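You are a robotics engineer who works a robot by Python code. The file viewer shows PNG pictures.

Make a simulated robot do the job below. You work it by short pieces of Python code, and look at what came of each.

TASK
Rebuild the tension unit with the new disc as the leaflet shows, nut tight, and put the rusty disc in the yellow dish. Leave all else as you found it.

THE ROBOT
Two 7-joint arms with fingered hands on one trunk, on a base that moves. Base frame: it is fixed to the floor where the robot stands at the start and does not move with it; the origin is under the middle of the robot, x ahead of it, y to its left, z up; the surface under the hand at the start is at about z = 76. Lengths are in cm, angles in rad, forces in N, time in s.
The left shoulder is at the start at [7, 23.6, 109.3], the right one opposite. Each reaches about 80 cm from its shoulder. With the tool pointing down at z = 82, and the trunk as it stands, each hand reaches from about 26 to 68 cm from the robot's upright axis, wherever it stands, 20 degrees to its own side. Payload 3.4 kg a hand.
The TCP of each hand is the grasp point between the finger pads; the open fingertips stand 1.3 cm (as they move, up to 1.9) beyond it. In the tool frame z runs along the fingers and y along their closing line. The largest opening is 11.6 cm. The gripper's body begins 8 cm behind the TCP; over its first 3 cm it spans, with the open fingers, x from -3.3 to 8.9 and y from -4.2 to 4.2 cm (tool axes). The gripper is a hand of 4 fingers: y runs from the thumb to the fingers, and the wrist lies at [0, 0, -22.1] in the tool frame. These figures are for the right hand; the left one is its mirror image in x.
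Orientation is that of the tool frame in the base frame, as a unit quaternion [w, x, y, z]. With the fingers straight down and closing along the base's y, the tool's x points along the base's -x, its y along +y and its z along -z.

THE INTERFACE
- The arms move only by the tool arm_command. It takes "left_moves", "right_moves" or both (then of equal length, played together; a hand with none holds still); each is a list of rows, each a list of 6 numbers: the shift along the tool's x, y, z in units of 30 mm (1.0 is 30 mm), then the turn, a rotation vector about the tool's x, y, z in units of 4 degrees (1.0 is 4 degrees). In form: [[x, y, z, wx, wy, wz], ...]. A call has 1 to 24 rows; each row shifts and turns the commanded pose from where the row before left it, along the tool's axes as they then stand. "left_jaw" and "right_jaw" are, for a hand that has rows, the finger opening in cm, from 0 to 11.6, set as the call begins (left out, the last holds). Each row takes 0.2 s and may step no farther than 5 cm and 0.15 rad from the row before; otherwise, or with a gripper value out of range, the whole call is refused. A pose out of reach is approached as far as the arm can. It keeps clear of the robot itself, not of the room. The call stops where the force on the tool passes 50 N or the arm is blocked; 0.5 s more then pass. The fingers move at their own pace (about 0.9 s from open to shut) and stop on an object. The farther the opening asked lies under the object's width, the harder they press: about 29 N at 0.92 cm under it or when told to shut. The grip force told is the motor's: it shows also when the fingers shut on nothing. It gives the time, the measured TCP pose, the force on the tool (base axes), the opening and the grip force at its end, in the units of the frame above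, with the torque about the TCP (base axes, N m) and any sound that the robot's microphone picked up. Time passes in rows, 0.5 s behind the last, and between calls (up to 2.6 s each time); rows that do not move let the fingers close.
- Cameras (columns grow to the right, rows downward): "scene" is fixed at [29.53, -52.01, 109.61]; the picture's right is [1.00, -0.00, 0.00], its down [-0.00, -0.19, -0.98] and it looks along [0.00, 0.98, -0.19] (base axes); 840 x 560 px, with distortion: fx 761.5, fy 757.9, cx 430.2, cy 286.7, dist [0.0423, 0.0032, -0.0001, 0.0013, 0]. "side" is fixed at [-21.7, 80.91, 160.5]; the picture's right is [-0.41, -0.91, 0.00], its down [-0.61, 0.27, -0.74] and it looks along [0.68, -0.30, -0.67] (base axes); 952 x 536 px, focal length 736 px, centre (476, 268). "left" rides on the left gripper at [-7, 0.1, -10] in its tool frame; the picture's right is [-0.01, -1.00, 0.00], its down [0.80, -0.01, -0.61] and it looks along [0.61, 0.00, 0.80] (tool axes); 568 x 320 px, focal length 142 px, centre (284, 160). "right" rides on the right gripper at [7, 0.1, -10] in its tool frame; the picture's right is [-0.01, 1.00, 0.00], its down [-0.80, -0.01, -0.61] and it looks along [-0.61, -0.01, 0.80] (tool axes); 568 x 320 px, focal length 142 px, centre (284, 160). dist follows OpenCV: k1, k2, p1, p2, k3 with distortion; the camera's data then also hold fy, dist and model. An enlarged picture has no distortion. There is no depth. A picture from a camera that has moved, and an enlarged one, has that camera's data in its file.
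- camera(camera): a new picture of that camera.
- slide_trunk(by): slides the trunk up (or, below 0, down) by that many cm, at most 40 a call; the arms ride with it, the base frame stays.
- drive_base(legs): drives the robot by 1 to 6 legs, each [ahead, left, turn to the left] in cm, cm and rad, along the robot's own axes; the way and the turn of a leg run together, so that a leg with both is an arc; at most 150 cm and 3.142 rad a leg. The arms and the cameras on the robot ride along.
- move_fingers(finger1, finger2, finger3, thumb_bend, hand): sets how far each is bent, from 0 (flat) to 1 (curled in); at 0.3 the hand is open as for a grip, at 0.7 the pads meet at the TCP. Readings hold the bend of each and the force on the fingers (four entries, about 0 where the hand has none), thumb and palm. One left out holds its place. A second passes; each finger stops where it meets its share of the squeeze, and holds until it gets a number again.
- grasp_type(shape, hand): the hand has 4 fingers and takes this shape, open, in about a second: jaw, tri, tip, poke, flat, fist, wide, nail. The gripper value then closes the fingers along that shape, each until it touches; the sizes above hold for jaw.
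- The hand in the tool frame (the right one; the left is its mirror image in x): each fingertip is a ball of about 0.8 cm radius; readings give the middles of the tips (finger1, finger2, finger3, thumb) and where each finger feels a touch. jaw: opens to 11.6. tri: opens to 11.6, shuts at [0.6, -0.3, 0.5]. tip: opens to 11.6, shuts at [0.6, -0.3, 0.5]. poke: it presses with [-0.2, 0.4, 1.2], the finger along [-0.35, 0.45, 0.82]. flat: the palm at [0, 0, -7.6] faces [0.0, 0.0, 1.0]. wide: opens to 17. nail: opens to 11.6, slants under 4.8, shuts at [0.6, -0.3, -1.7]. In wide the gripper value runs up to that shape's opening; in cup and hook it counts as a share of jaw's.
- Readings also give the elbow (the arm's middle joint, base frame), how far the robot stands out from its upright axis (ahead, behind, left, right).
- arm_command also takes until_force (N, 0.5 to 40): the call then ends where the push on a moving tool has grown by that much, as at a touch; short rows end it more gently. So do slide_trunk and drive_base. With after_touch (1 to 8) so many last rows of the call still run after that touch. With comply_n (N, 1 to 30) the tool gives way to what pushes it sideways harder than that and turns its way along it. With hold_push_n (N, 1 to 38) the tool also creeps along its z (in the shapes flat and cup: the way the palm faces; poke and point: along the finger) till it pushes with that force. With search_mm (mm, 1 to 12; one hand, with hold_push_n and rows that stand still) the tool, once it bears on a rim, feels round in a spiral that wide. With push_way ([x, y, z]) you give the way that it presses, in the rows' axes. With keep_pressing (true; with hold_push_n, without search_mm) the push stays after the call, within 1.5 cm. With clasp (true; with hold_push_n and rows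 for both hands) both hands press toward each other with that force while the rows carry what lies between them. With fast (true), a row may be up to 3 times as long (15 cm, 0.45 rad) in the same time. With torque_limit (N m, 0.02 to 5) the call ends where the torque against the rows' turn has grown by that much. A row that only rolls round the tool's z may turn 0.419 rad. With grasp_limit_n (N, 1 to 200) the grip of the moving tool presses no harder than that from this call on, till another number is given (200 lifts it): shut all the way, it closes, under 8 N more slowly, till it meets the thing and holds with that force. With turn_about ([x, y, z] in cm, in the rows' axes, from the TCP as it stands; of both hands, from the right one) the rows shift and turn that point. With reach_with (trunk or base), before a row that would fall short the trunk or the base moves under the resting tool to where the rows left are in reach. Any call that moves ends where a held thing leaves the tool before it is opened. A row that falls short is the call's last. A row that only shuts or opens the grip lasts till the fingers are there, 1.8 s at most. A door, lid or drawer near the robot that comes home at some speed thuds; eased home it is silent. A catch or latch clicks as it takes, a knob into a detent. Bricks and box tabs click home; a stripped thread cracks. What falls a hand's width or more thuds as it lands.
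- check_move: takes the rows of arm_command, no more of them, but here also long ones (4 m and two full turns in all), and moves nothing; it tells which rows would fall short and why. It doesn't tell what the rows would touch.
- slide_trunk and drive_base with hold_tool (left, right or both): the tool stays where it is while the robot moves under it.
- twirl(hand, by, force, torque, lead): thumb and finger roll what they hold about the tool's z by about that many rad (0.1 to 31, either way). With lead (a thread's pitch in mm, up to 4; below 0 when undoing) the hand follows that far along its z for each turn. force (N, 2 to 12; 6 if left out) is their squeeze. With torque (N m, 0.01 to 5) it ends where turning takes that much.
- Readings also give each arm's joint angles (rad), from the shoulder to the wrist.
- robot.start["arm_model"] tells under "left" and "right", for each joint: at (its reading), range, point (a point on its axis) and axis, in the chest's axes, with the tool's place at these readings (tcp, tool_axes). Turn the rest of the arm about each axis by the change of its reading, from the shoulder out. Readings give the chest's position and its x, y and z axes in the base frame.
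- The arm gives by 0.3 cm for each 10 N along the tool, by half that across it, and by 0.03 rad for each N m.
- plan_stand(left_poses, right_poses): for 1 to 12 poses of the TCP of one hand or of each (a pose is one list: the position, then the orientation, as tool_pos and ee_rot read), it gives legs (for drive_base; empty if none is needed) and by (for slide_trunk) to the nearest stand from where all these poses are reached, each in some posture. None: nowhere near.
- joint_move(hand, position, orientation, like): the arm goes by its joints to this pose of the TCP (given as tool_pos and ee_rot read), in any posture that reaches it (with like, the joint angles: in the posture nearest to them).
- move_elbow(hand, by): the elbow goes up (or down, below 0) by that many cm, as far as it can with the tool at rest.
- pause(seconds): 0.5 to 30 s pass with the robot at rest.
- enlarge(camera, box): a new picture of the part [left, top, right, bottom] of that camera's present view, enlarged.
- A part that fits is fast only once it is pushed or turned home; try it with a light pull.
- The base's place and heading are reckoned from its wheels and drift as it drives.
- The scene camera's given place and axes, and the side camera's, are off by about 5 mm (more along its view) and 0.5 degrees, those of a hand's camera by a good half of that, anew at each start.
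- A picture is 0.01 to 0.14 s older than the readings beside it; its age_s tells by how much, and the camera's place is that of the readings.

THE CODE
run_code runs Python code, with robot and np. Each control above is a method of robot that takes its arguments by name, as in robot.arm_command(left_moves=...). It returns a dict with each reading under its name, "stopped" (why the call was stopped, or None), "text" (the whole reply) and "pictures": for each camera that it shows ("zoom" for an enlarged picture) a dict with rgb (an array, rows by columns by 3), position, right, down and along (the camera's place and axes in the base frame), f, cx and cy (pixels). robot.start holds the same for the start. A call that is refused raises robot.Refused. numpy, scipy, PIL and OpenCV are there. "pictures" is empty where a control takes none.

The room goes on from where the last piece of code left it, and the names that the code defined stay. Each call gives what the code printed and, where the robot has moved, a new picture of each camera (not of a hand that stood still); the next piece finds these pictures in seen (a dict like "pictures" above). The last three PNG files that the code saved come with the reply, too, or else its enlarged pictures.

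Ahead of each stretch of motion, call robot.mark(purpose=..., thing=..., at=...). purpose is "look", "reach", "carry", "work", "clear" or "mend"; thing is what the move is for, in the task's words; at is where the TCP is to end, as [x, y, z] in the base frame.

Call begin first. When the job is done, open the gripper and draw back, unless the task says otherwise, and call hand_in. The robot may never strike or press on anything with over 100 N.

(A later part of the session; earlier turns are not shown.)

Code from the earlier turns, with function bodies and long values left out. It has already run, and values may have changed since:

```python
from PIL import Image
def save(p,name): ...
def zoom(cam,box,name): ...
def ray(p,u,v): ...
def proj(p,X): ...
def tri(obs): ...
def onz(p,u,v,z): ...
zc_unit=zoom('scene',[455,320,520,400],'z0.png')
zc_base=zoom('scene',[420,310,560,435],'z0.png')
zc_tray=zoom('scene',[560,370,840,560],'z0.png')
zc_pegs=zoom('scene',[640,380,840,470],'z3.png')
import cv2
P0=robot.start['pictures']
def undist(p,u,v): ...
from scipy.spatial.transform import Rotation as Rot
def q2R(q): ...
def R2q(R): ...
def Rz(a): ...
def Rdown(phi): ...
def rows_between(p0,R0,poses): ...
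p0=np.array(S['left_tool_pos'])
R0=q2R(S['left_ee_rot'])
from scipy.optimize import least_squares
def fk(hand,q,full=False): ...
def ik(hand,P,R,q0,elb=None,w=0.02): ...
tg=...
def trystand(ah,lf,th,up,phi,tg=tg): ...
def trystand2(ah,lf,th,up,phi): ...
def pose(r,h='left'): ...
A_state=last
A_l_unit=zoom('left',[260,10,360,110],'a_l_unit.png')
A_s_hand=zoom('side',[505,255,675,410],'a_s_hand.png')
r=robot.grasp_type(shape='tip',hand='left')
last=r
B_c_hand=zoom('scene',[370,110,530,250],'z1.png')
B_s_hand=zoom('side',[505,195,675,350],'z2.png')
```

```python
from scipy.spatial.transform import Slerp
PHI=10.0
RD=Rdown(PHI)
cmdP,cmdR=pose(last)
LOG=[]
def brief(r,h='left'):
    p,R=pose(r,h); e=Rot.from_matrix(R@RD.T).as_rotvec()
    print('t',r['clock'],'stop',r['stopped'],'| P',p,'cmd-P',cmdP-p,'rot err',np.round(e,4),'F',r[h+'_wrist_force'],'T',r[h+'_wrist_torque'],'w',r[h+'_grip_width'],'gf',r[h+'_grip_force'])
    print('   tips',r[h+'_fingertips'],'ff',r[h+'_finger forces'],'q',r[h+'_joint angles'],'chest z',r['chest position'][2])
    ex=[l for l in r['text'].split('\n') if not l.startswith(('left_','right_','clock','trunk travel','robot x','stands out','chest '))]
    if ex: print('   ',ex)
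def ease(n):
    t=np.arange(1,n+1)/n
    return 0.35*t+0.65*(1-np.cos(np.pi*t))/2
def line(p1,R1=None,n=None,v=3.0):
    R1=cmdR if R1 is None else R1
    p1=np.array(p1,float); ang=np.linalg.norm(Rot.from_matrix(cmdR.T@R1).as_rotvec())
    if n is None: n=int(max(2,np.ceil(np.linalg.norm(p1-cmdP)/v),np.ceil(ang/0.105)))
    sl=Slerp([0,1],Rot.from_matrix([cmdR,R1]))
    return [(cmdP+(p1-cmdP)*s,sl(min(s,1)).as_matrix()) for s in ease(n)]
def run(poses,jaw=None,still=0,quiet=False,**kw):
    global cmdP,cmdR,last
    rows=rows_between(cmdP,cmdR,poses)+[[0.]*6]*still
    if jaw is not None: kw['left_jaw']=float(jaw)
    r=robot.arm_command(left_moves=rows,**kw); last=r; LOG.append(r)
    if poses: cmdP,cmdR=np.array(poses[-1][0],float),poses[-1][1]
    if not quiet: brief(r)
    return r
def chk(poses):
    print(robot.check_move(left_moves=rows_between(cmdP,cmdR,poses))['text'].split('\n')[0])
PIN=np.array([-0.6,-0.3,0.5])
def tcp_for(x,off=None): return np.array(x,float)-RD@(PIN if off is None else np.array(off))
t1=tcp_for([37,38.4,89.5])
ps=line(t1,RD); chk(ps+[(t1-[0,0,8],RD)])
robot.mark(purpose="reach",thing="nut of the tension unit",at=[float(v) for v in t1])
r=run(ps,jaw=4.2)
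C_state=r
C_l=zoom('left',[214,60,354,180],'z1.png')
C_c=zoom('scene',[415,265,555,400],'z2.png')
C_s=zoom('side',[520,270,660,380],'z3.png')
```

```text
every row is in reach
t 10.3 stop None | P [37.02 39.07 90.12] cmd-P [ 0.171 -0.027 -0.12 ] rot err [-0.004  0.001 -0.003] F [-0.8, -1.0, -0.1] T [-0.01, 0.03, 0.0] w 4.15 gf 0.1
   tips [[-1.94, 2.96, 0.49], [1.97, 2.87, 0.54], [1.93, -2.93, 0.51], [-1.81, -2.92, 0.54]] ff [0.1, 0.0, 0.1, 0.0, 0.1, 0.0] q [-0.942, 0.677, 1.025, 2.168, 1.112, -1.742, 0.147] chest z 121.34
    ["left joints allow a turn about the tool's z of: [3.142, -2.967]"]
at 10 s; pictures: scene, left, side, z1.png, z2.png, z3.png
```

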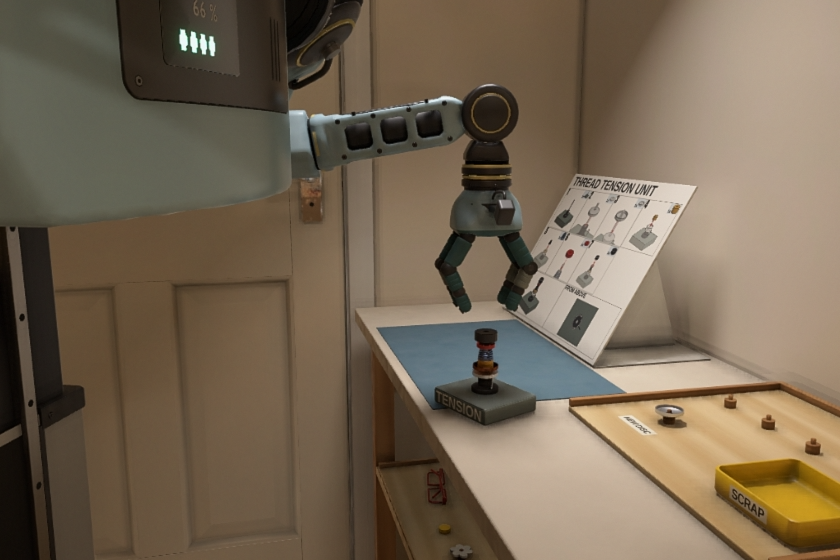

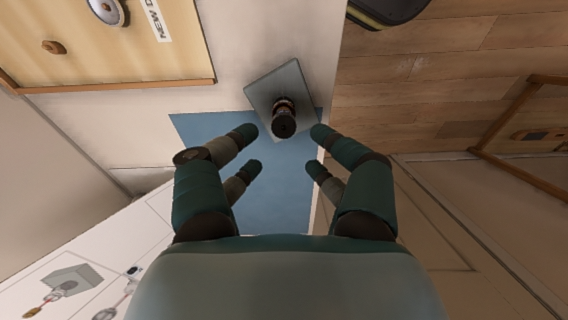

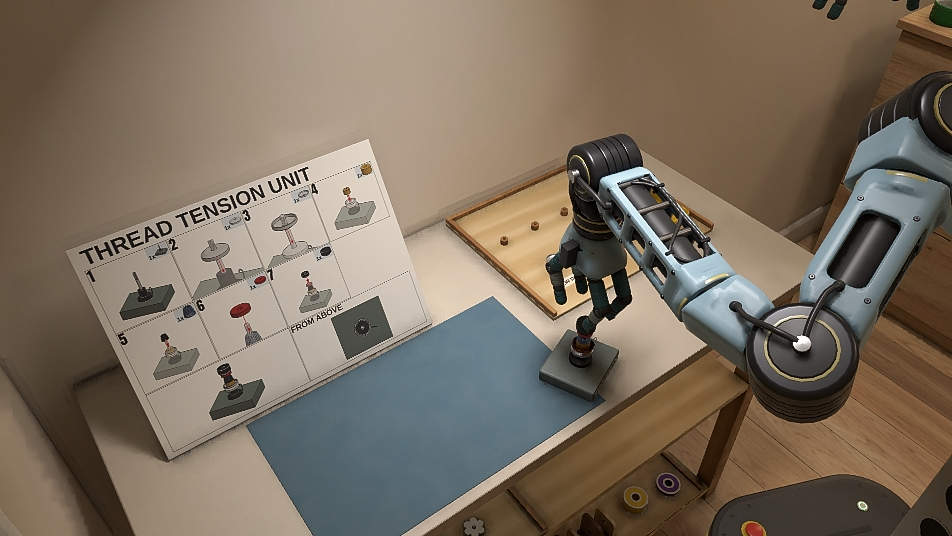

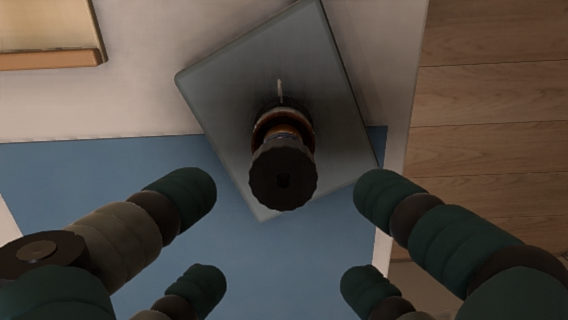

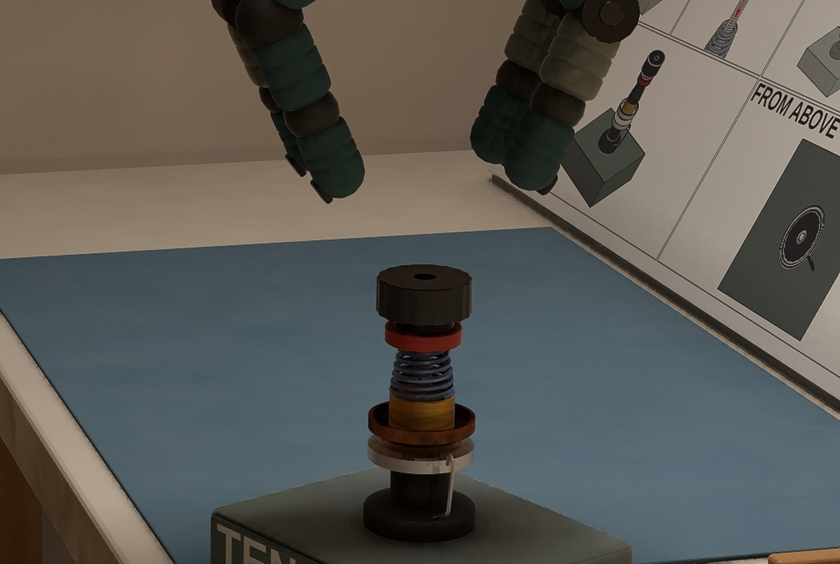

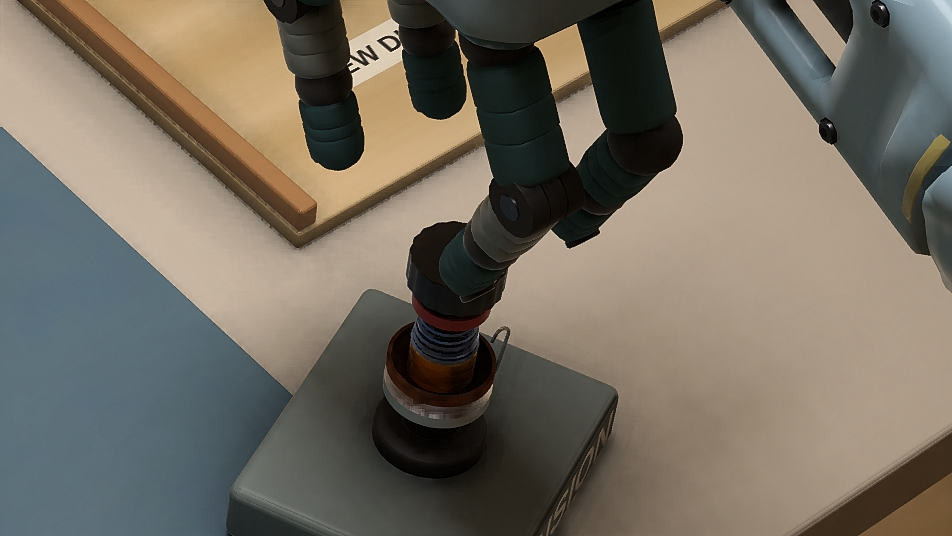

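```python
def tipsW(r):
    p,R=pose(r); return [p+R@np.array(t) for t in r['left_fingertips']]
def overlay(p,name,circ=(),pts=(),scale=1,crop=None,gain=1.0):
    im=np.clip(p['rgb'].astype(float)*gain,0,255).astype(np.uint8)
    im=cv2.resize(im,None,fx=scale,fy=scale,interpolation=cv2.INTER_CUBIC).copy()
    for X,rad in circ:
        d=np.array(X)-p['position'];D=np.linalg.norm(d);d/=D
        a=np.cross(d,[0.3,0.2,0.9]);a/=np.linalg.norm(a);b=np.cross(d,a)
        for t in np.linspace(0,2*np.pi,40,endpoint=False):
            uv=proj(p,np.array(X)+rad*(a*np.cos(t)+b*np.sin(t)))*scale
            cv2.circle(im,(int(uv[0]),int(uv[1])),1,(255,255,0),-1)
    for X in pts:
        uv=proj(p,X)*scale; cv2.circle(im,(int(uv[0]),int(uv[1])),1,(0,255,255),-1)
    if crop: im=im[crop[1]*scale:crop[3]*scale,crop[0]*scale:crop[2]*scale]
    Image.fromarray(im).save(name)
tw=tipsW(C_state)
overlay(C_l,'z1.png',[(t,0.8) for t in tw],scale=2,gain=1.8)
overlay(C_c,'z2.png',[(t,0.8) for t in tw],scale=2,gain=1.5,crop=(230,60,630,360))
overlay(A_l_unit,'z3.png',scale=2,gain=1.3)
```

```text
at 10 s; pictures: z1.png, z2.png, z3.png
```

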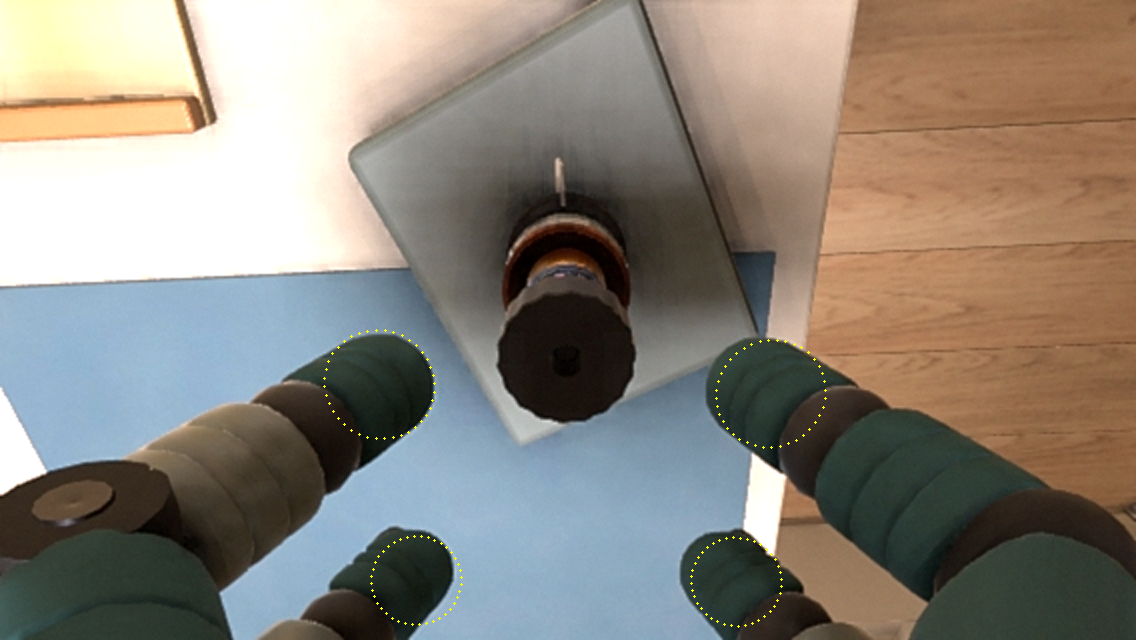

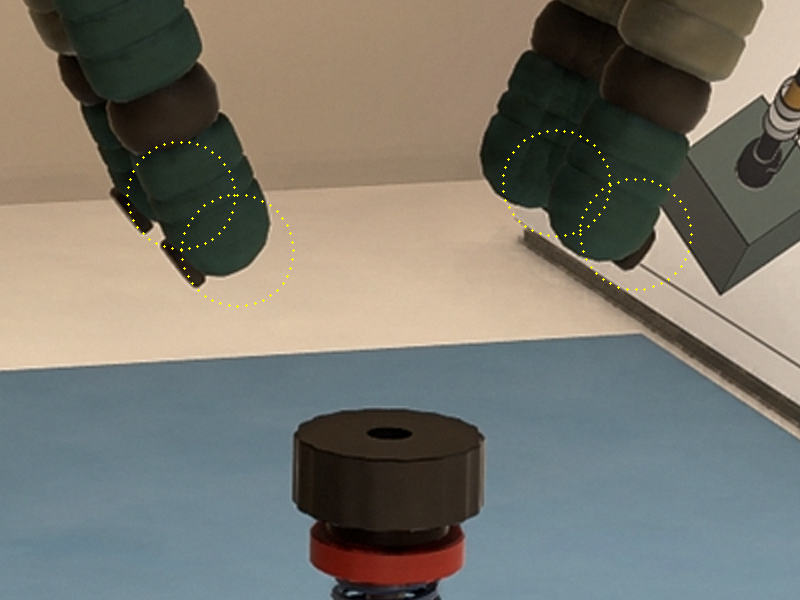

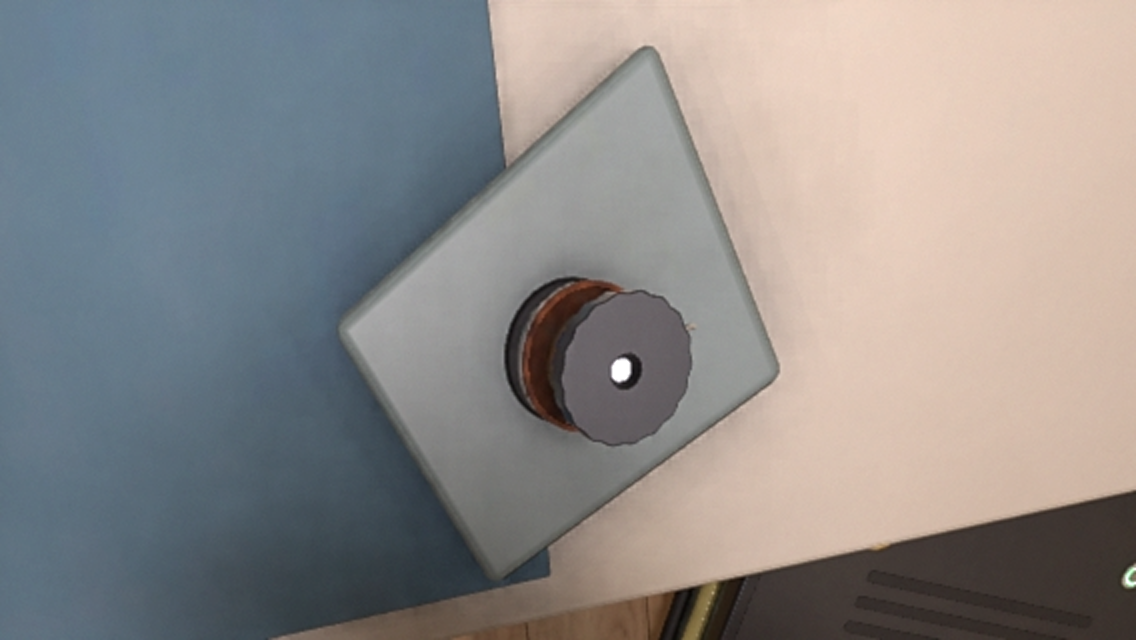

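```python
CAL={c:np.zeros(6) for c in ('scene','side','left')}
def corr(p,cam,c=None):
    c=CAL[cam] if c is None else c
    B=np.c_[p['right'],p['down'],p['along']]
    B2=B@Rot.from_rotvec(c[3:]).as_matrix()
    q=dict(p); q['position']=np.array(p['position'])+B@c[:3]; q['right'],q['down'],q['along']=B2.T; return q
# observations: (cam, pic, point name or fixed xyz, u, v, sigma px)
OBS=[]
def tipsN(r,nom=None):
    p,R=pose(r); return [p+R@np.array(t) for t in (nom if nom is not None else r['left_fingertips'])]
nomA=[[-1.9,6.6,.52],[1.9,6.6,.52],[1.9,-6.6,.52],[-1.9,-6.6,.52]]
nomC=[[-1.9,2.9,.52],[1.9,2.9,.52],[1.9,-2.9,.52],[-1.9,-2.9,.52]]
tA=tipsN(A_state,nomA); tC=tipsN(C_state,nomC)
OBS+=[('scene',B_c_hand,tA[3],449,496,3),('scene',B_c_hand,tA[2],322,496,3)]
OBS+=[('scene',C_c,tC[3],230+214/2,60+221/2,3),('scene',C_c,tC[0],230+605/2,60+206/2,3),('scene',C_c,tC[1],230+533/2,60+155/2,3)]
OBS+=[('side',B_s_hand,tA[0],267,359,4),('side',B_s_hand,tA[1],318,430,4),('side',B_s_hand,tA[2],651,319,4),('side',B_s_hand,tA[3],593,254,4)]
OBS+=[('side',C_s,tC[0],437,91,4),('side',C_s,tC[1],335,141,4)]
OBS+=[('left',C_l,tC[0],380/2,387/2,1.5),('left',C_l,tC[3],760/2,391/2,1.5),('left',C_l,tC[1],409/2,572/2,1.5),('left',C_l,tC[2],725/2,576/2,1.5)]
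OBS+=[('scene',zc_unit,'nut',410,79,1.5),('left',A_l_unit,'nut',312.8,185,0.8),('left',C_l,'nut',283.2,180.3,1),('side',A_s_hand,'nut',464,233,1.5)]
OBS+=[('scene',zc_base,'cR',624,383,4),('left',A_l_unit,'cR',325,25,2),('left',C_l,'cR',177,77,2),('side',A_s_hand,'cR',400,259,3)]
OBS+=[('left',A_l_unit,'cF',171,164,2),('left',C_l,'cF',261,221,2),('side',A_s_hand,'cF',303,401,3)]
OBS+=[('scene',zc_base,'mat',162,449,2),('left',A_l_unit,'mat',274.5,287.5,1),('left',C_l,'mat',387.5,126,1),('side',A_s_hand,'mat',529,504,2)]
OBS+=[('scene',zc_tray,'trayc',41,110,3),('left',C_l,'trayc',107,61,1.5),('side',A_s_hand,'trayc',349,222,3)]
OBS+=[('scene',zc_pegs,'peg1',385,152,2),('side',B_s_hand,'peg1',179.5,142,2),('scene',zc_pegs,'peg2',543,237,2),('side',B_s_hand,'peg2',286,91,2),('scene',zc_pegs,'peg3',728,336,2),('side',B_s_hand,'peg3',388,42,2)]
PTS={}
def ba(verbose=True):
    names=sorted({o[2] for o in OBS if isinstance(o[2],str)})
    for n in names:
        if n not in PTS: PTS[n]=tri([(corr(o[1],o[0]),o[3],o[4]) for o in OBS if isinstance(o[2],str) and o[2]==n])[0]
    cams=['scene','side','left']
    sg={'scene':[.6,.6,1,.01,.01,.01],'side':[.6,.6,1,.01,.01,.01],'left':[.25,.25,.35,.005,.005,.005]}
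    def f(x):
        e=[]
        C={c:x[6*i:6*i+6] for i,c in enumerate(cams)}
        for cam,p,X,u,v,s in OBS:
            if isinstance(X,str): k=names.index(X); X=x[18+3*k:21+3*k]
            e.append((proj(corr(p,cam,C[cam]),X)-[u,v])/s)
        for c in cams: e.append(C[c]/np.array(sg[c]))
        return np.concatenate(e)
    x0=np.concatenate([CAL[c] for c in cams]+[PTS[n] for n in names])
    s=least_squares(f,x0,loss='soft_l1',f_scale=2)
    cov=np.linalg.inv(s.jac.T@s.jac)
    for i,c in enumerate(cams): CAL[c]=s.x[6*i:6*i+6]
    for k,n in enumerate(names): PTS[n]=s.x[18+3*k:21+3*k]
    if verbose:
        for c in cams: print(c,np.round(CAL[c],4))
        for k,n in enumerate(names): print(n,PTS[n],np.sqrt(np.diag(cov))[18+3*k:21+3*k])
        e=f(s.x)
        print([(o[0],o[2] if isinstance(o[2],str) else 'tip',np.round(e[2*i:2*i+2],1).tolist()) for i,o in enumerate(OBS) if np.abs(e[2*i:2*i+2]).max()>1.5])
ba()
p,R=pose(C_state); print('nut in tool',R.T@(PTS['nut']-p))
```

```text
scene [ 0.162  0.165  0.114 -0.003  0.003  0.002]
side [-0.112  0.089  0.806 -0.002 -0.002 -0.001]
left [ 0.137  0.067 -0.178  0.002 -0.001 -0.005]
cF [37.562 44.843 78.379] [0.082 0.091 0.182]
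cR [43.217 37.17  78.173] [0.071 0.079 0.129]
mat [30.65  37.98  76.107] [0.051 0.054 0.103]
nut [37.22  38.339 86.039] [0.029 0.037 0.053]
peg1 [66.815 36.632 78.452] [0.171 0.172 0.151]
peg2 [68.341 29.861 78.44 ] [0.181 0.178 0.159]
peg3 [69.874 23.066 78.442] [0.195 0.191 0.175]
trayc [47.383 37.35  76.647] [0.102 0.091 0.15 ]
[]
nut in tool [-0.737  0.079  4.084]
at 10 s; pictures: none, as the robot has not moved
```

```python
POST=PTS['nut'][:2].copy()
zu=corr(zc_unit,'scene')
def front_z(p,v,rad,c=None):
    c=POST if c is None else np.array(c)
    d=p['position'][:2]-c; d/=np.linalg.norm(d); xy=c+rad*d
    zs=np.linspace(74,95,2101); vs=np.array([proj(p,[xy[0],xy[1],z])[1] for z in zs[::10]])
    return float(np.interp(-v,-vs,zs[::10]))
dep=lambda z:(np.r_[POST,z]-zu['position'])@zu['along']
for n,w,z in [('nut',162,85.5),('washer',130,84.5),('spacer',111,82.3),('disc',181,81.8),('hole',38,86),('flange',190,78.5)]: print(n,round(w*dep(z)/zu['f'],3))
for n,v,rad in [('nut top',101,1.4),('nut bot',161,1.4),('wash top',180,1.13),('wash bot',206,1.13),('spacer top',290,0.97),('rim top',339,1.6),('rim bot',362,1.6),('low top',388,1.6),('low bot',411,1.6),('flange bot',527,1.68)]: print(n,round(front_z(zu,v,rad),2))
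def ring(c,z,rad,n=60): return [np.array([c[0]+rad*np.cos(t),c[1]+rad*np.sin(t),z]) for t in np.linspace(0,2*np.pi,n,endpoint=False)]
zz=zoom('scene',[465,335,510,400],'z0.png')
overlay(zz,'z1.png',scale=2,gain=1.8,crop=(250,0,600,564))
zz=zoom('scene',[650,398,692,430],'z0.png'); zc_new=zz
overlay(zz,'z2.png',gain=1.3)
```

```text
nut 2.824
washer 2.271
spacer 1.948
disc 3.18
hole 0.662
flange 3.36
nut top 86.01
nut bot 84.95
wash top 84.53
wash bot 84.07
spacer top 82.51
rim top 81.82
rim bot 81.41
low top 80.94
low bot 80.52
flange bot 78.44
at 10 s; pictures: z1.png, z0.png, z2.png
```

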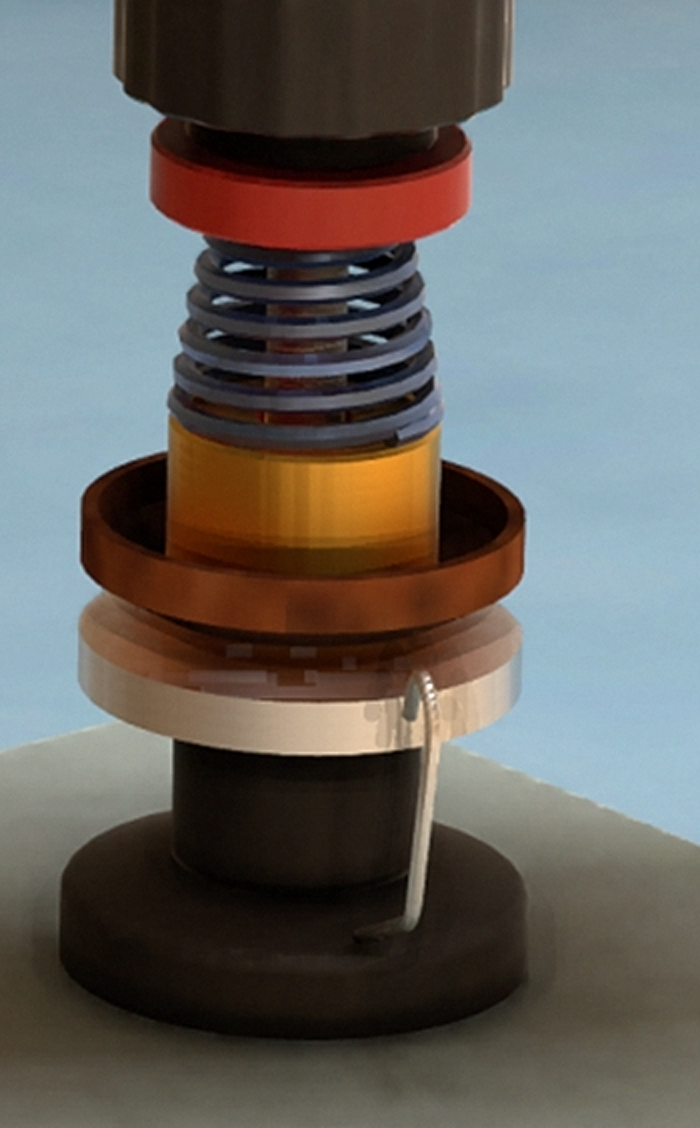

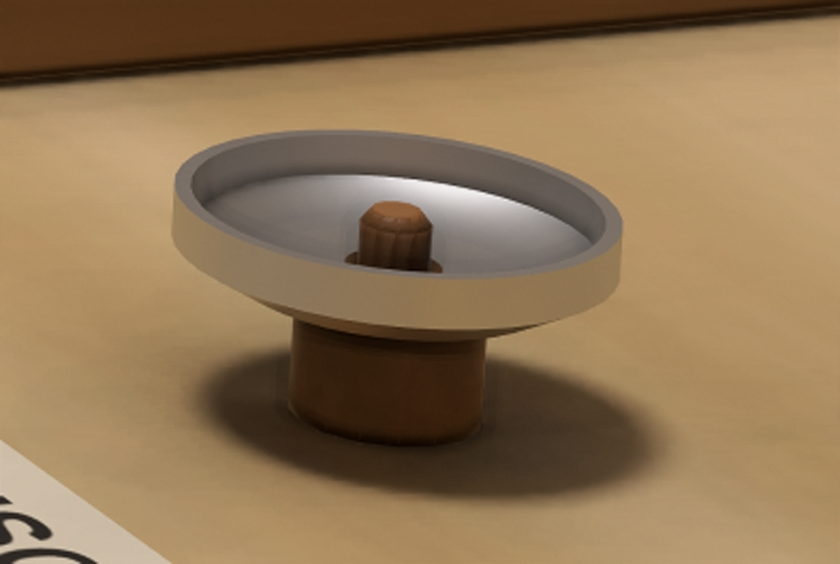

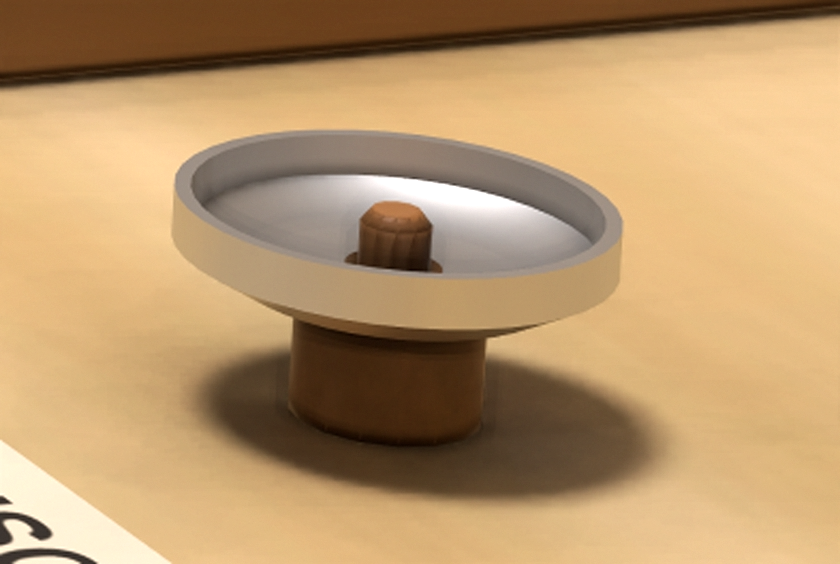

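```python
def sync(rot=False):
    global cmdP,cmdR
    p,R=pose(last); cmdP=p.copy()
    if rot: cmdR=R
def shots(tag,c,lbox=(239,85,329,185),dz=0,side=True):
    # enlarged views about the world point c
    out={'state':last}
    out['l']=zoom('left',list(lbox),'z1.png')
    u,v=proj(P0['scene'],c); out['c']=zoom('scene',[int(min(u-55,730)),int(v-45),int(min(u+55,840)),int(v+45)],'z2.png')
    if side:
        u,v=proj(P0['side'],c); out['s']=zoom('side',[int(u-70),int(v-45),int(u+70),int(v+45)],'z3.png')
    overlay(out['l'],'z1.png',scale=2,gain=1.6); overlay(out['c'],'z2.png',gain=1.5)
    if side: overlay(out['s'],'z3.png',gain=1.5)
    SH[tag]=out; return out
SH={}
sync(True)
t=[POST[0],POST[1],87.9]
robot.mark(purpose="reach",thing="nut of the tension unit",at=[float(POST[0]),float(POST[1]),86.0])
r=run(line(t,RD,n=4),jaw=1.9)
D=shots('D',[POST[0],POST[1],86],lbox=(224,105,344,195))
```

```text
t 11.6 stop None | P [37.23 38.28 87.86] cmd-P [-0.01   0.059  0.04 ] rot err [0.005 0.003 0.004] F [0.7, 0.1, 0.1] T [0.01, 0.02, 0.01] w 1.72 gf 0.0
   tips [[-1.95, 1.16, 0.26], [1.93, 1.27, 0.43], [1.85, -1.28, 0.27], [-1.82, -1.49, 0.34]] ff [0.1, 0.0, 0.0, 0.0, 0.0, 0.1] q [-0.937, 0.668, 0.941, 2.164, 1.054, -1.684, 0.176] chest z 121.34
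    ["left joints allow a turn about the tool's z of: [3.142, -2.967]"]
at 12 s; pictures: scene, left, side, z1.png, z2.png, z3.png
```

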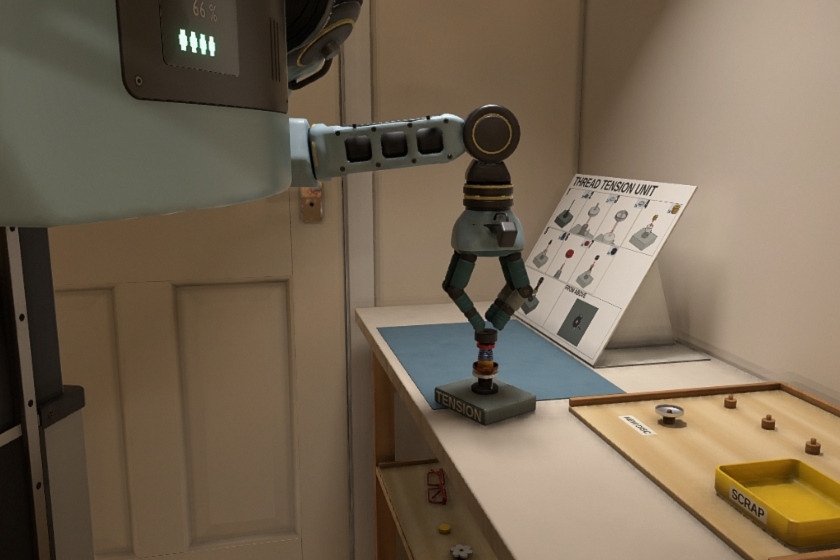

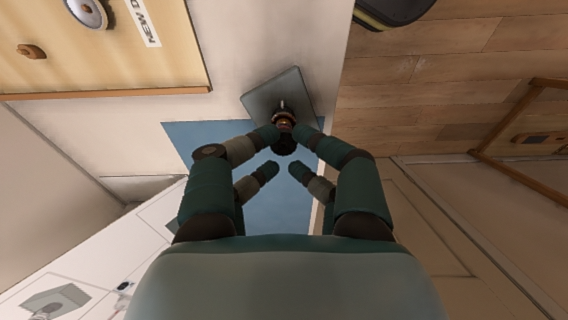

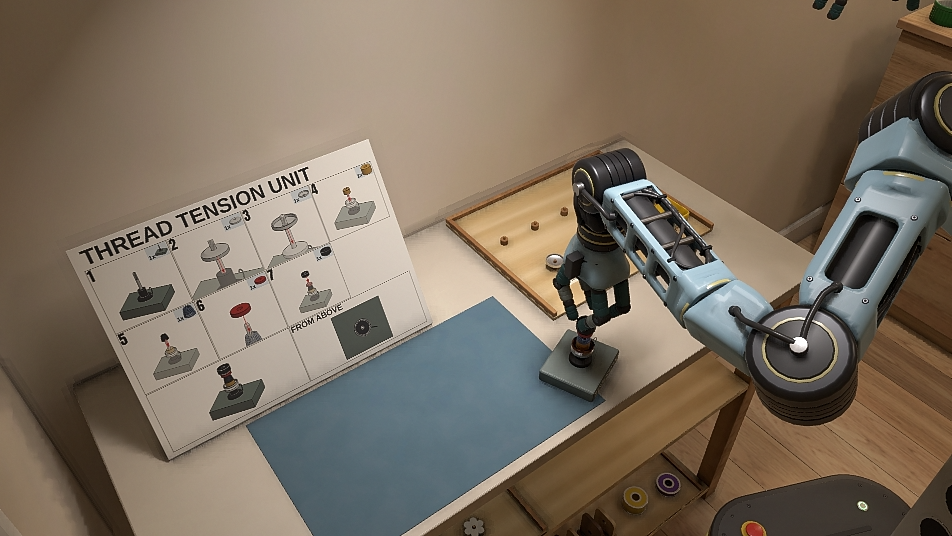

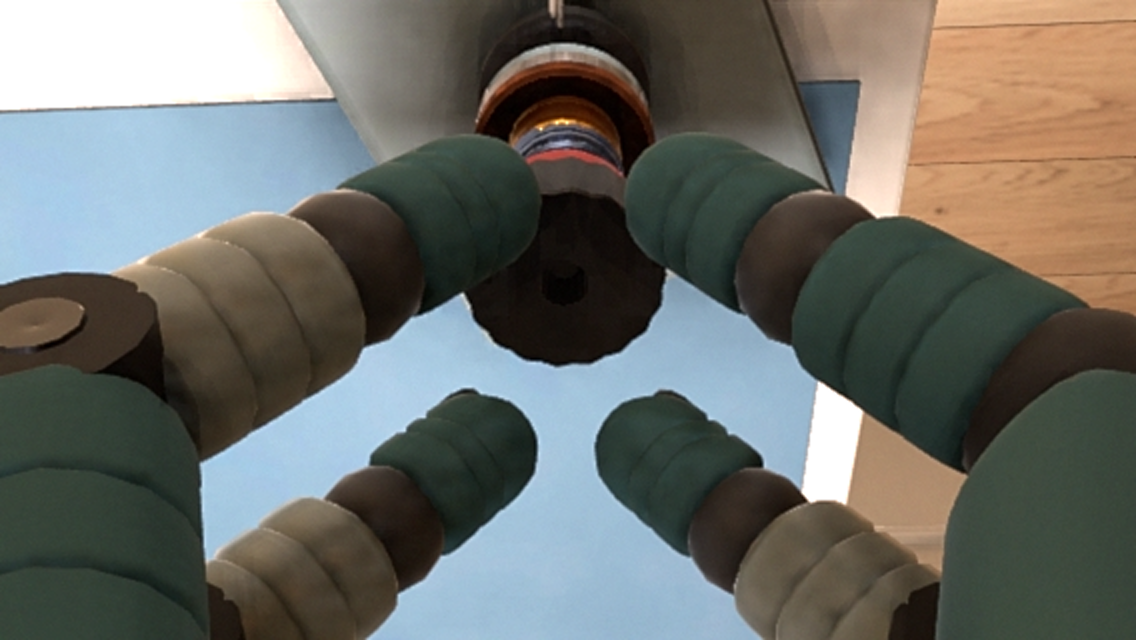

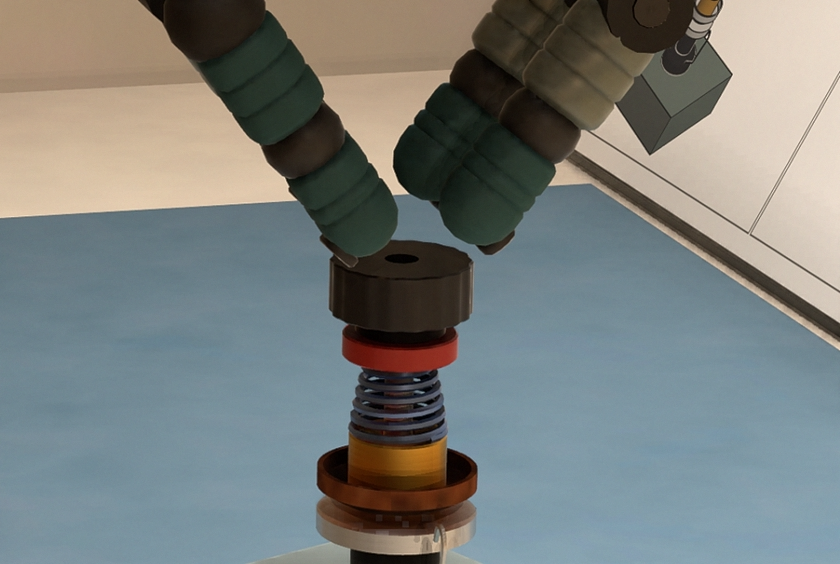

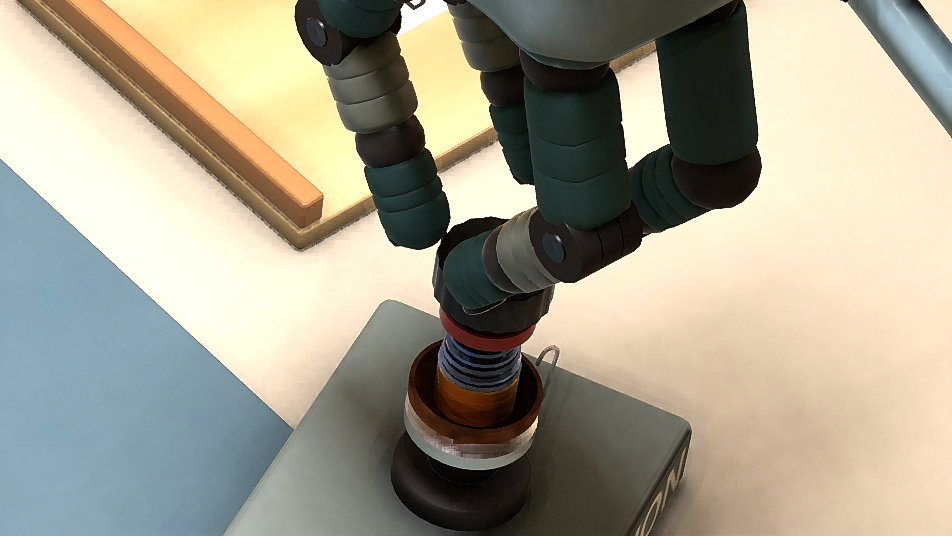

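```python
t=[POST[0],POST[1]+0.03,85.85]
r=run(line(t,RD,n=5),jaw=2.9)
E=shots('E',[POST[0],POST[1],85],lbox=(224,105,344,195))
```

```text
t 13.0 stop None | P [37.23 38.21 85.9 ] cmd-P [-0.01   0.159 -0.05 ] rot err [0.005 0.006 0.004] F [0.0, 0.3, -0.4] T [-0.02, 0.01, 0.0] w 2.81 gf 0.0
   tips [[-1.87, 2.32, 0.55], [1.87, 2.23, 0.5], [1.89, -2.2, 0.51], [-1.9, -2.23, 0.49]] ff [0.0, 0.0, 0.0, 0.0, 0.0, 0.0] q [-0.932, 0.663, 0.883, 2.133, 1.019, -1.632, 0.168] chest z 121.34
    ["left joints allow a turn about the tool's z of: [3.142, -3.142]"]
at 13 s; pictures: scene, left, side, z1.png, z2.png, z3.png
```

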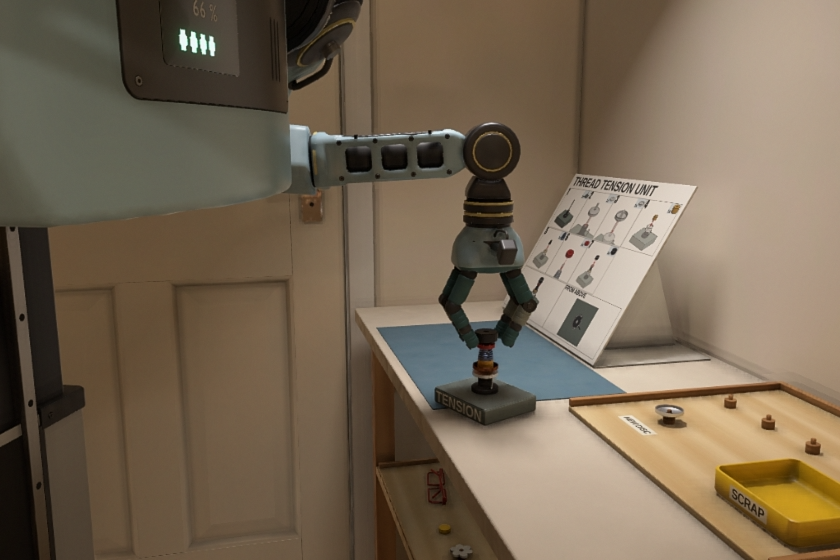

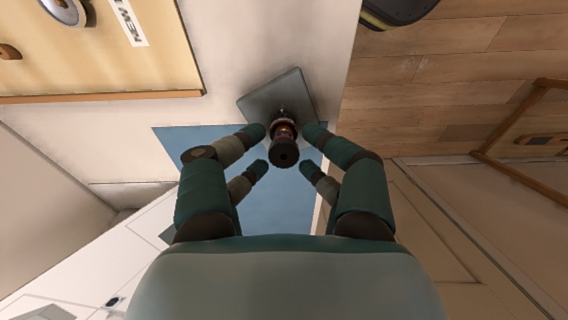

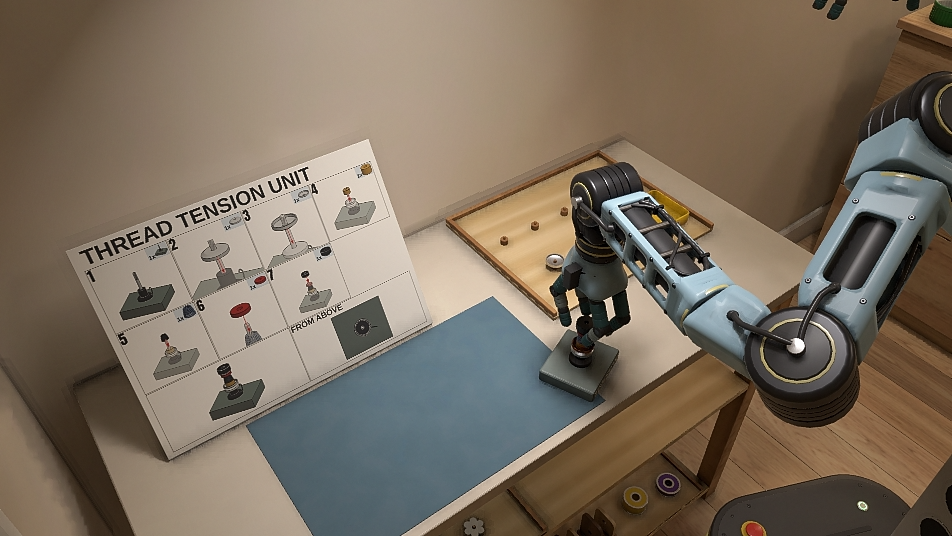

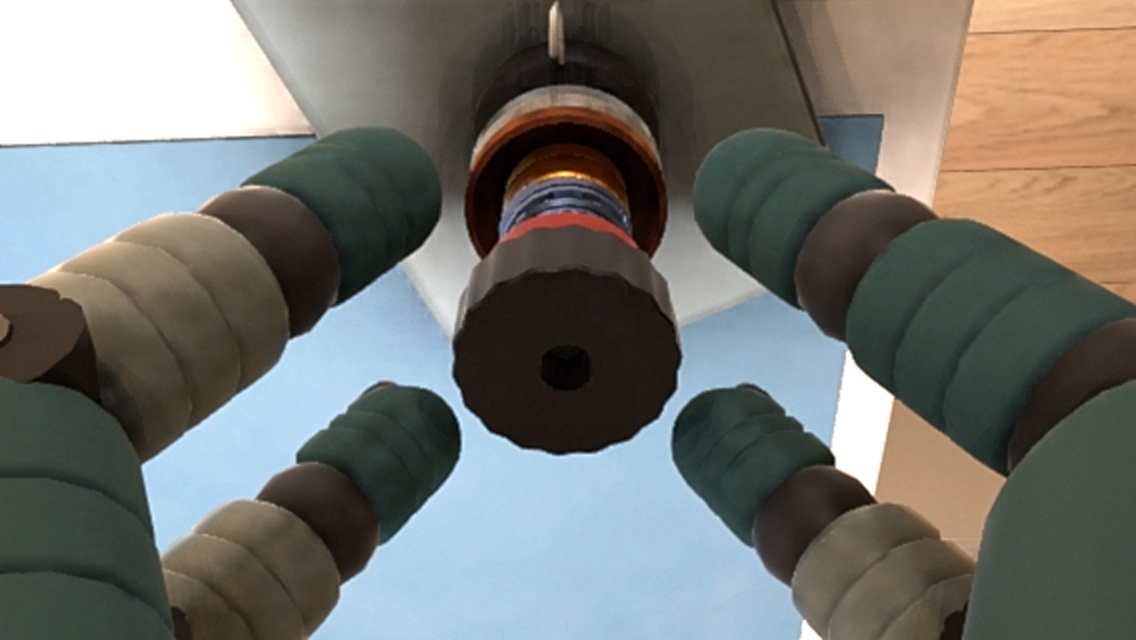

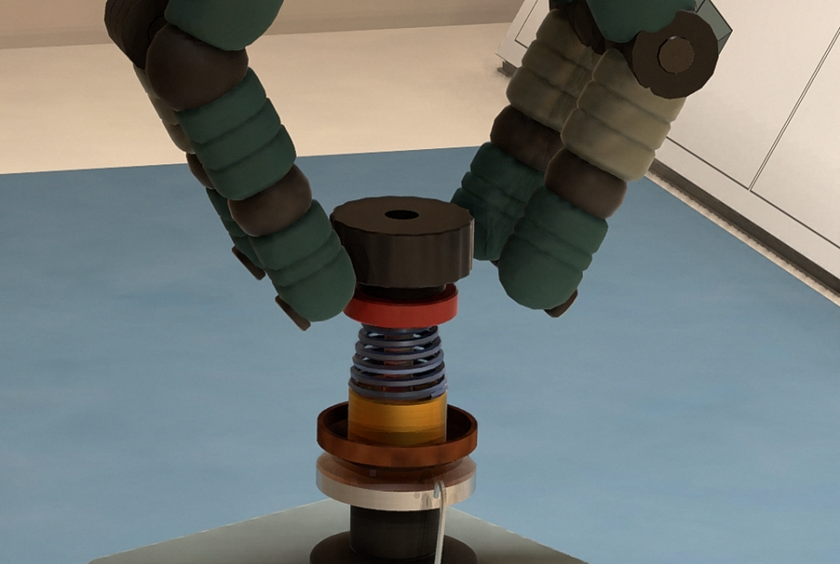

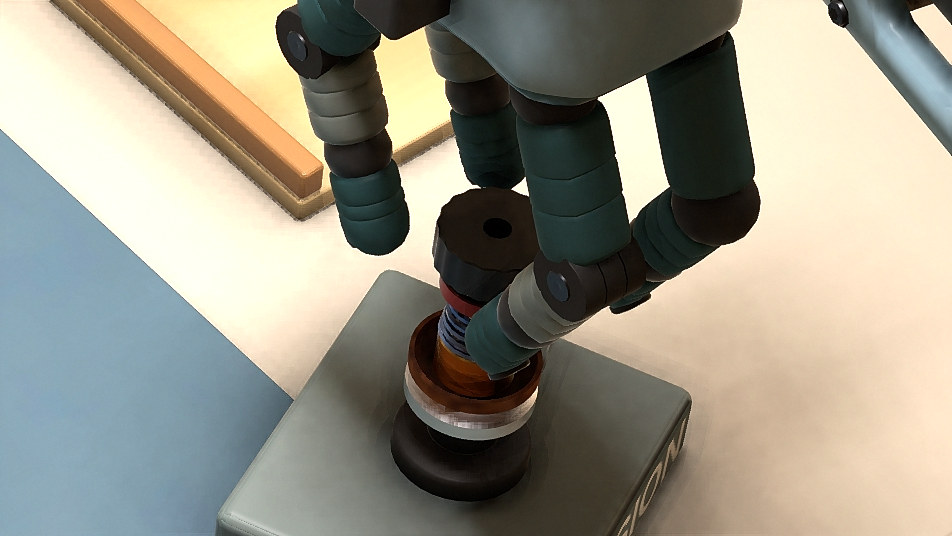

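```python
OBS+=[('left',SH['D']['l'],'nut',563.5/2,284/2,1),('left',SH['E']['l'],'nut',566.5/2,367/2,1),('side',SH['E']['s'],'nut',497.5,228,1.5),('scene',SH['E']['c'],'nut',402,214,1.5)]
OBS+=[('left',SH['D']['l'],'mat',860/2,81/2,1),('left',SH['E']['l'],'mat',884/2,114/2,1)]
nomE=[[-1.9,2.25,.52],[1.9,2.25,.52],[1.9,-2.25,.52],[-1.9,-2.25,.52]]
tE=tipsN(SH['E']['state'],nomE)
OBS+=[('scene',SH['E']['c'],tE[3],315,280,3),('scene',SH['E']['c'],tE[0],539,270,3),('side',SH['E']['s'],tE[1],376,221,4)]
ba()
p,R=pose(last); print('nut in tool',R.T@(PTS['nut']-p))
overlay(corr(SH['E']['l'],'left'),'z1.png',[(t,0.8) for t in tE],ring(PTS['nut'],PTS['nut'][2],1.41)+ring(PTS['nut'],81.82,1.59),scale=2,gain=1.6)
overlay(corr(SH['E']['c'],'scene'),'z2.png',[(t,0.8) for t in tE],ring(PTS['nut'],PTS['nut'][2],1.41)+ring(PTS['nut'],81.82,1.59),scale=1,gain=1.6)
```

```text
scene [ 0.108  0.161  0.188 -0.003  0.004  0.   ]
side [-0.013  0.159  0.823 -0.001 -0.003  0.   ]
left [ 0.168  0.049 -0.19   0.001 -0.002 -0.008]
cF [37.567 44.872 78.406] [0.081 0.088 0.176]
cR [43.233 37.209 78.185] [0.065 0.08  0.115]
mat [30.713 38.02  76.091] [0.039 0.042 0.08 ]
nut [37.237 38.371 86.051] [0.022 0.031 0.034]
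peg1 [66.843 36.672 78.515] [0.144 0.165 0.129]
peg2 [68.368 29.907 78.505] [0.15  0.172 0.136]
peg3 [69.9   23.116 78.508] [0.163 0.182 0.151]
trayc [47.41  37.377 76.672] [0.094 0.09  0.135]
[('left', 'mat', [-0.4, -2.0]), ('left', 'nut', [3.9, -2.5]), ('left', 'mat', [2.9, -0.9])]
nut in tool [ 0.158  0.034 -0.15 ]
at 13 s; pictures: z1.png, z2.png
```

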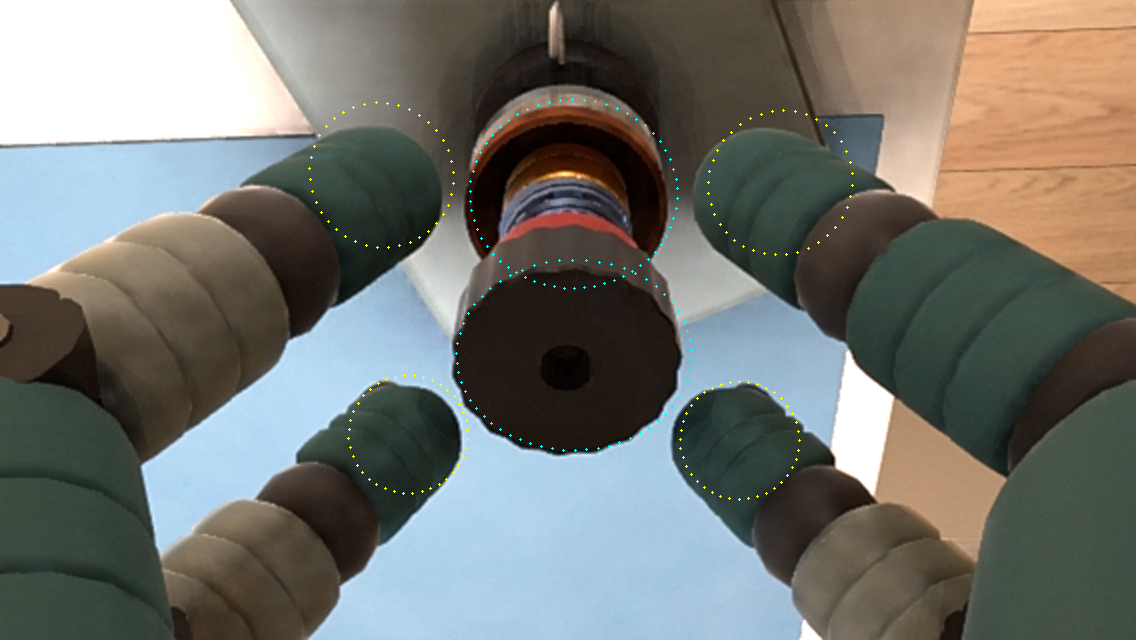

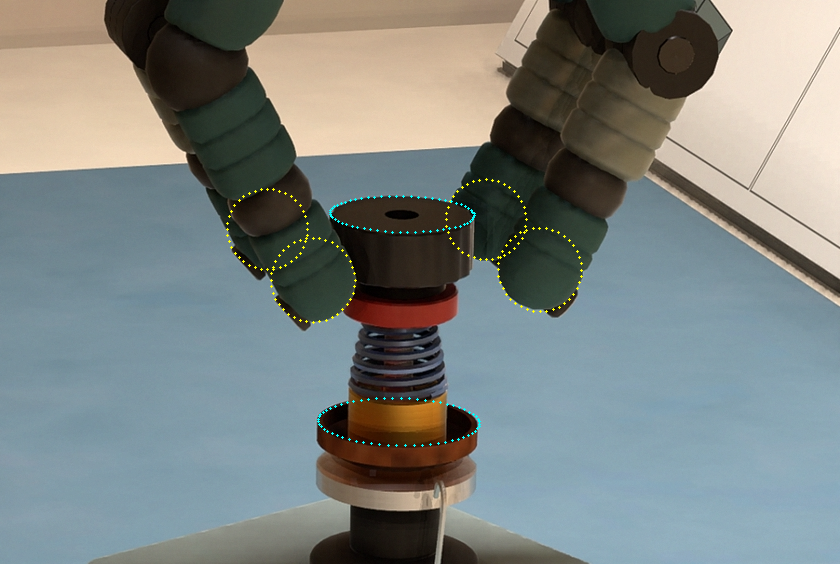

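```python
def camtool(p,r):
    P,R=pose(r); return R.T@(p['position']-P), R.T@p['along'], R.T@p['right']
print(camtool(P0['left'],robot.start))
print(camtool(A_l_unit,A_state))
print(camtool(C_l,C_state)); print(camtool(SH['D']['l'],SH['D']['state'])); print(camtool(SH['E']['l'],SH['E']['state']))
print(camtool(last['pictures']['left'],last) if 'left' in last['pictures'] else last['pictures'].keys())
print(camtool(seen['left'],last))
rr=robot.camera(camera='left'); print(rr.keys()); print(rr['text']); print(camtool(rr['pictures']['left'],last))
```

```text
(array([-6.98 ,  0.19 , -9.968]), array([ 0.604, -0.003,  0.797]), array([-0.008, -1.   ,  0.002]))
(array([ -7.08 ,   0.032, -10.01 ]), array([ 0.606, -0.004,  0.795]), array([-0.01 , -1.   ,  0.002]))
(array([-7.078,  0.186, -9.851]), array([ 0.608, -0.004,  0.794]), array([-0.008, -1.   ,  0.   ]))
(array([-7.052,  0.127, -9.812]), array([ 0.608, -0.006,  0.794]), array([-0.01, -1.  , -0.  ]))
(array([-6.835,  0.321, -9.824]), array([ 0.607, -0.006,  0.795]), array([-0.012, -1.   ,  0.001]))
dict_keys([])
(array([-6.835,  0.321, -9.824]), array([ 0.607, -0.006,  0.795]), array([-0.012, -1.   ,  0.001]))
dict_keys(['stopped', 'text', 'taken', 'pictures'])
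taken
(array([-6.835,  0.321, -9.824]), array([ 0.607, -0.006,  0.795]), array([-0.012, -1.   ,  0.001]))
at 13 s; pictures: none, as the robot has not moved
```

```python
CHP=np.array([7.57,-7.625,121.345]); CHA=np.array([[0.9844,-0.176,-0.0015],[0.176,0.9844,-0.0016],[0.0018,0.0014,1.0]])
def fkW(r):
    p,R=fk('left',np.array(r['left_joint angles'])); c=CHP.copy(); 
    if abs(r['chest position'][2]-CHP[2])>0.12: c[2]=r['chest position'][2]
    return c+CHA.T@p, CHA.T@R
for n,r,pic in [('A',A_state,A_l_unit),('C',C_state,C_l),('D',SH['D']['state'],SH['D']['l']),('E',SH['E']['state'],SH['E']['l'])]:
    p,R=pose(r); pf,Rf=fkW(r)
    pc=pic['position']-R@np.array([-7,0.1,-10])
    print(n,'read',p,'fk-read',pf-p,'cam-read',pc-p,'cam-fk',pc-pf,'rot fk-read',np.round(Rot.from_matrix(Rf@R.T).as_rotvec(),4),r['chest position'],r['chest axes'])
```

```text
A read [31.7  43.1  98.88] fk-read [-0.247 -0.026  0.25 ] cam-read [ 0.08  -0.068  0.01 ] cam-fk [ 0.327 -0.042 -0.24 ] rot fk-read [ 0.002 -0.002  0.001] [7.59, -7.63, 121.35] [[0.9844, -0.176, -0.0017], [0.176, 0.9844, -0.0016], [0.0019, 0.0013, 1.0]]
C read [37.02 39.07 90.12] fk-read [-0.13  -0.102  0.208] cam-read [ 0.098 -0.063 -0.148] cam-fk [ 0.227  0.039 -0.356] rot fk-read [ 0.002 -0.002  0.002] [7.59, -7.63, 121.34] [[0.9844, -0.176, -0.0017], [0.176, 0.9844, -0.0016], [0.0019, 0.0013, 1.0]]
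D read [37.23 38.28 87.86] fk-read [-0.185 -0.093  0.16 ] cam-read [ 0.036 -0.045 -0.188] cam-fk [ 0.22   0.048 -0.348] rot fk-read [ 0.001 -0.003  0.003] [7.58, -7.64, 121.34] [[0.9844, -0.176, -0.0016], [0.176, 0.9844, -0.0016], [0.0019, 0.0012, 1.0]]
E read [37.23 38.21 85.9 ] fk-read [-0.172 -0.07   0.142] cam-read [ 0.187  0.202 -0.176] cam-fk [ 0.36   0.272 -0.318] rot fk-read [ 0.001 -0.005  0.002] [7.59, -7.64, 121.34] [[0.9844, -0.176, -0.0017], [0.176, 0.9844, -0.0016], [0.0019, 0.0013, 1.0]]
at 13 s; pictures: none, as the robot has not moved
```

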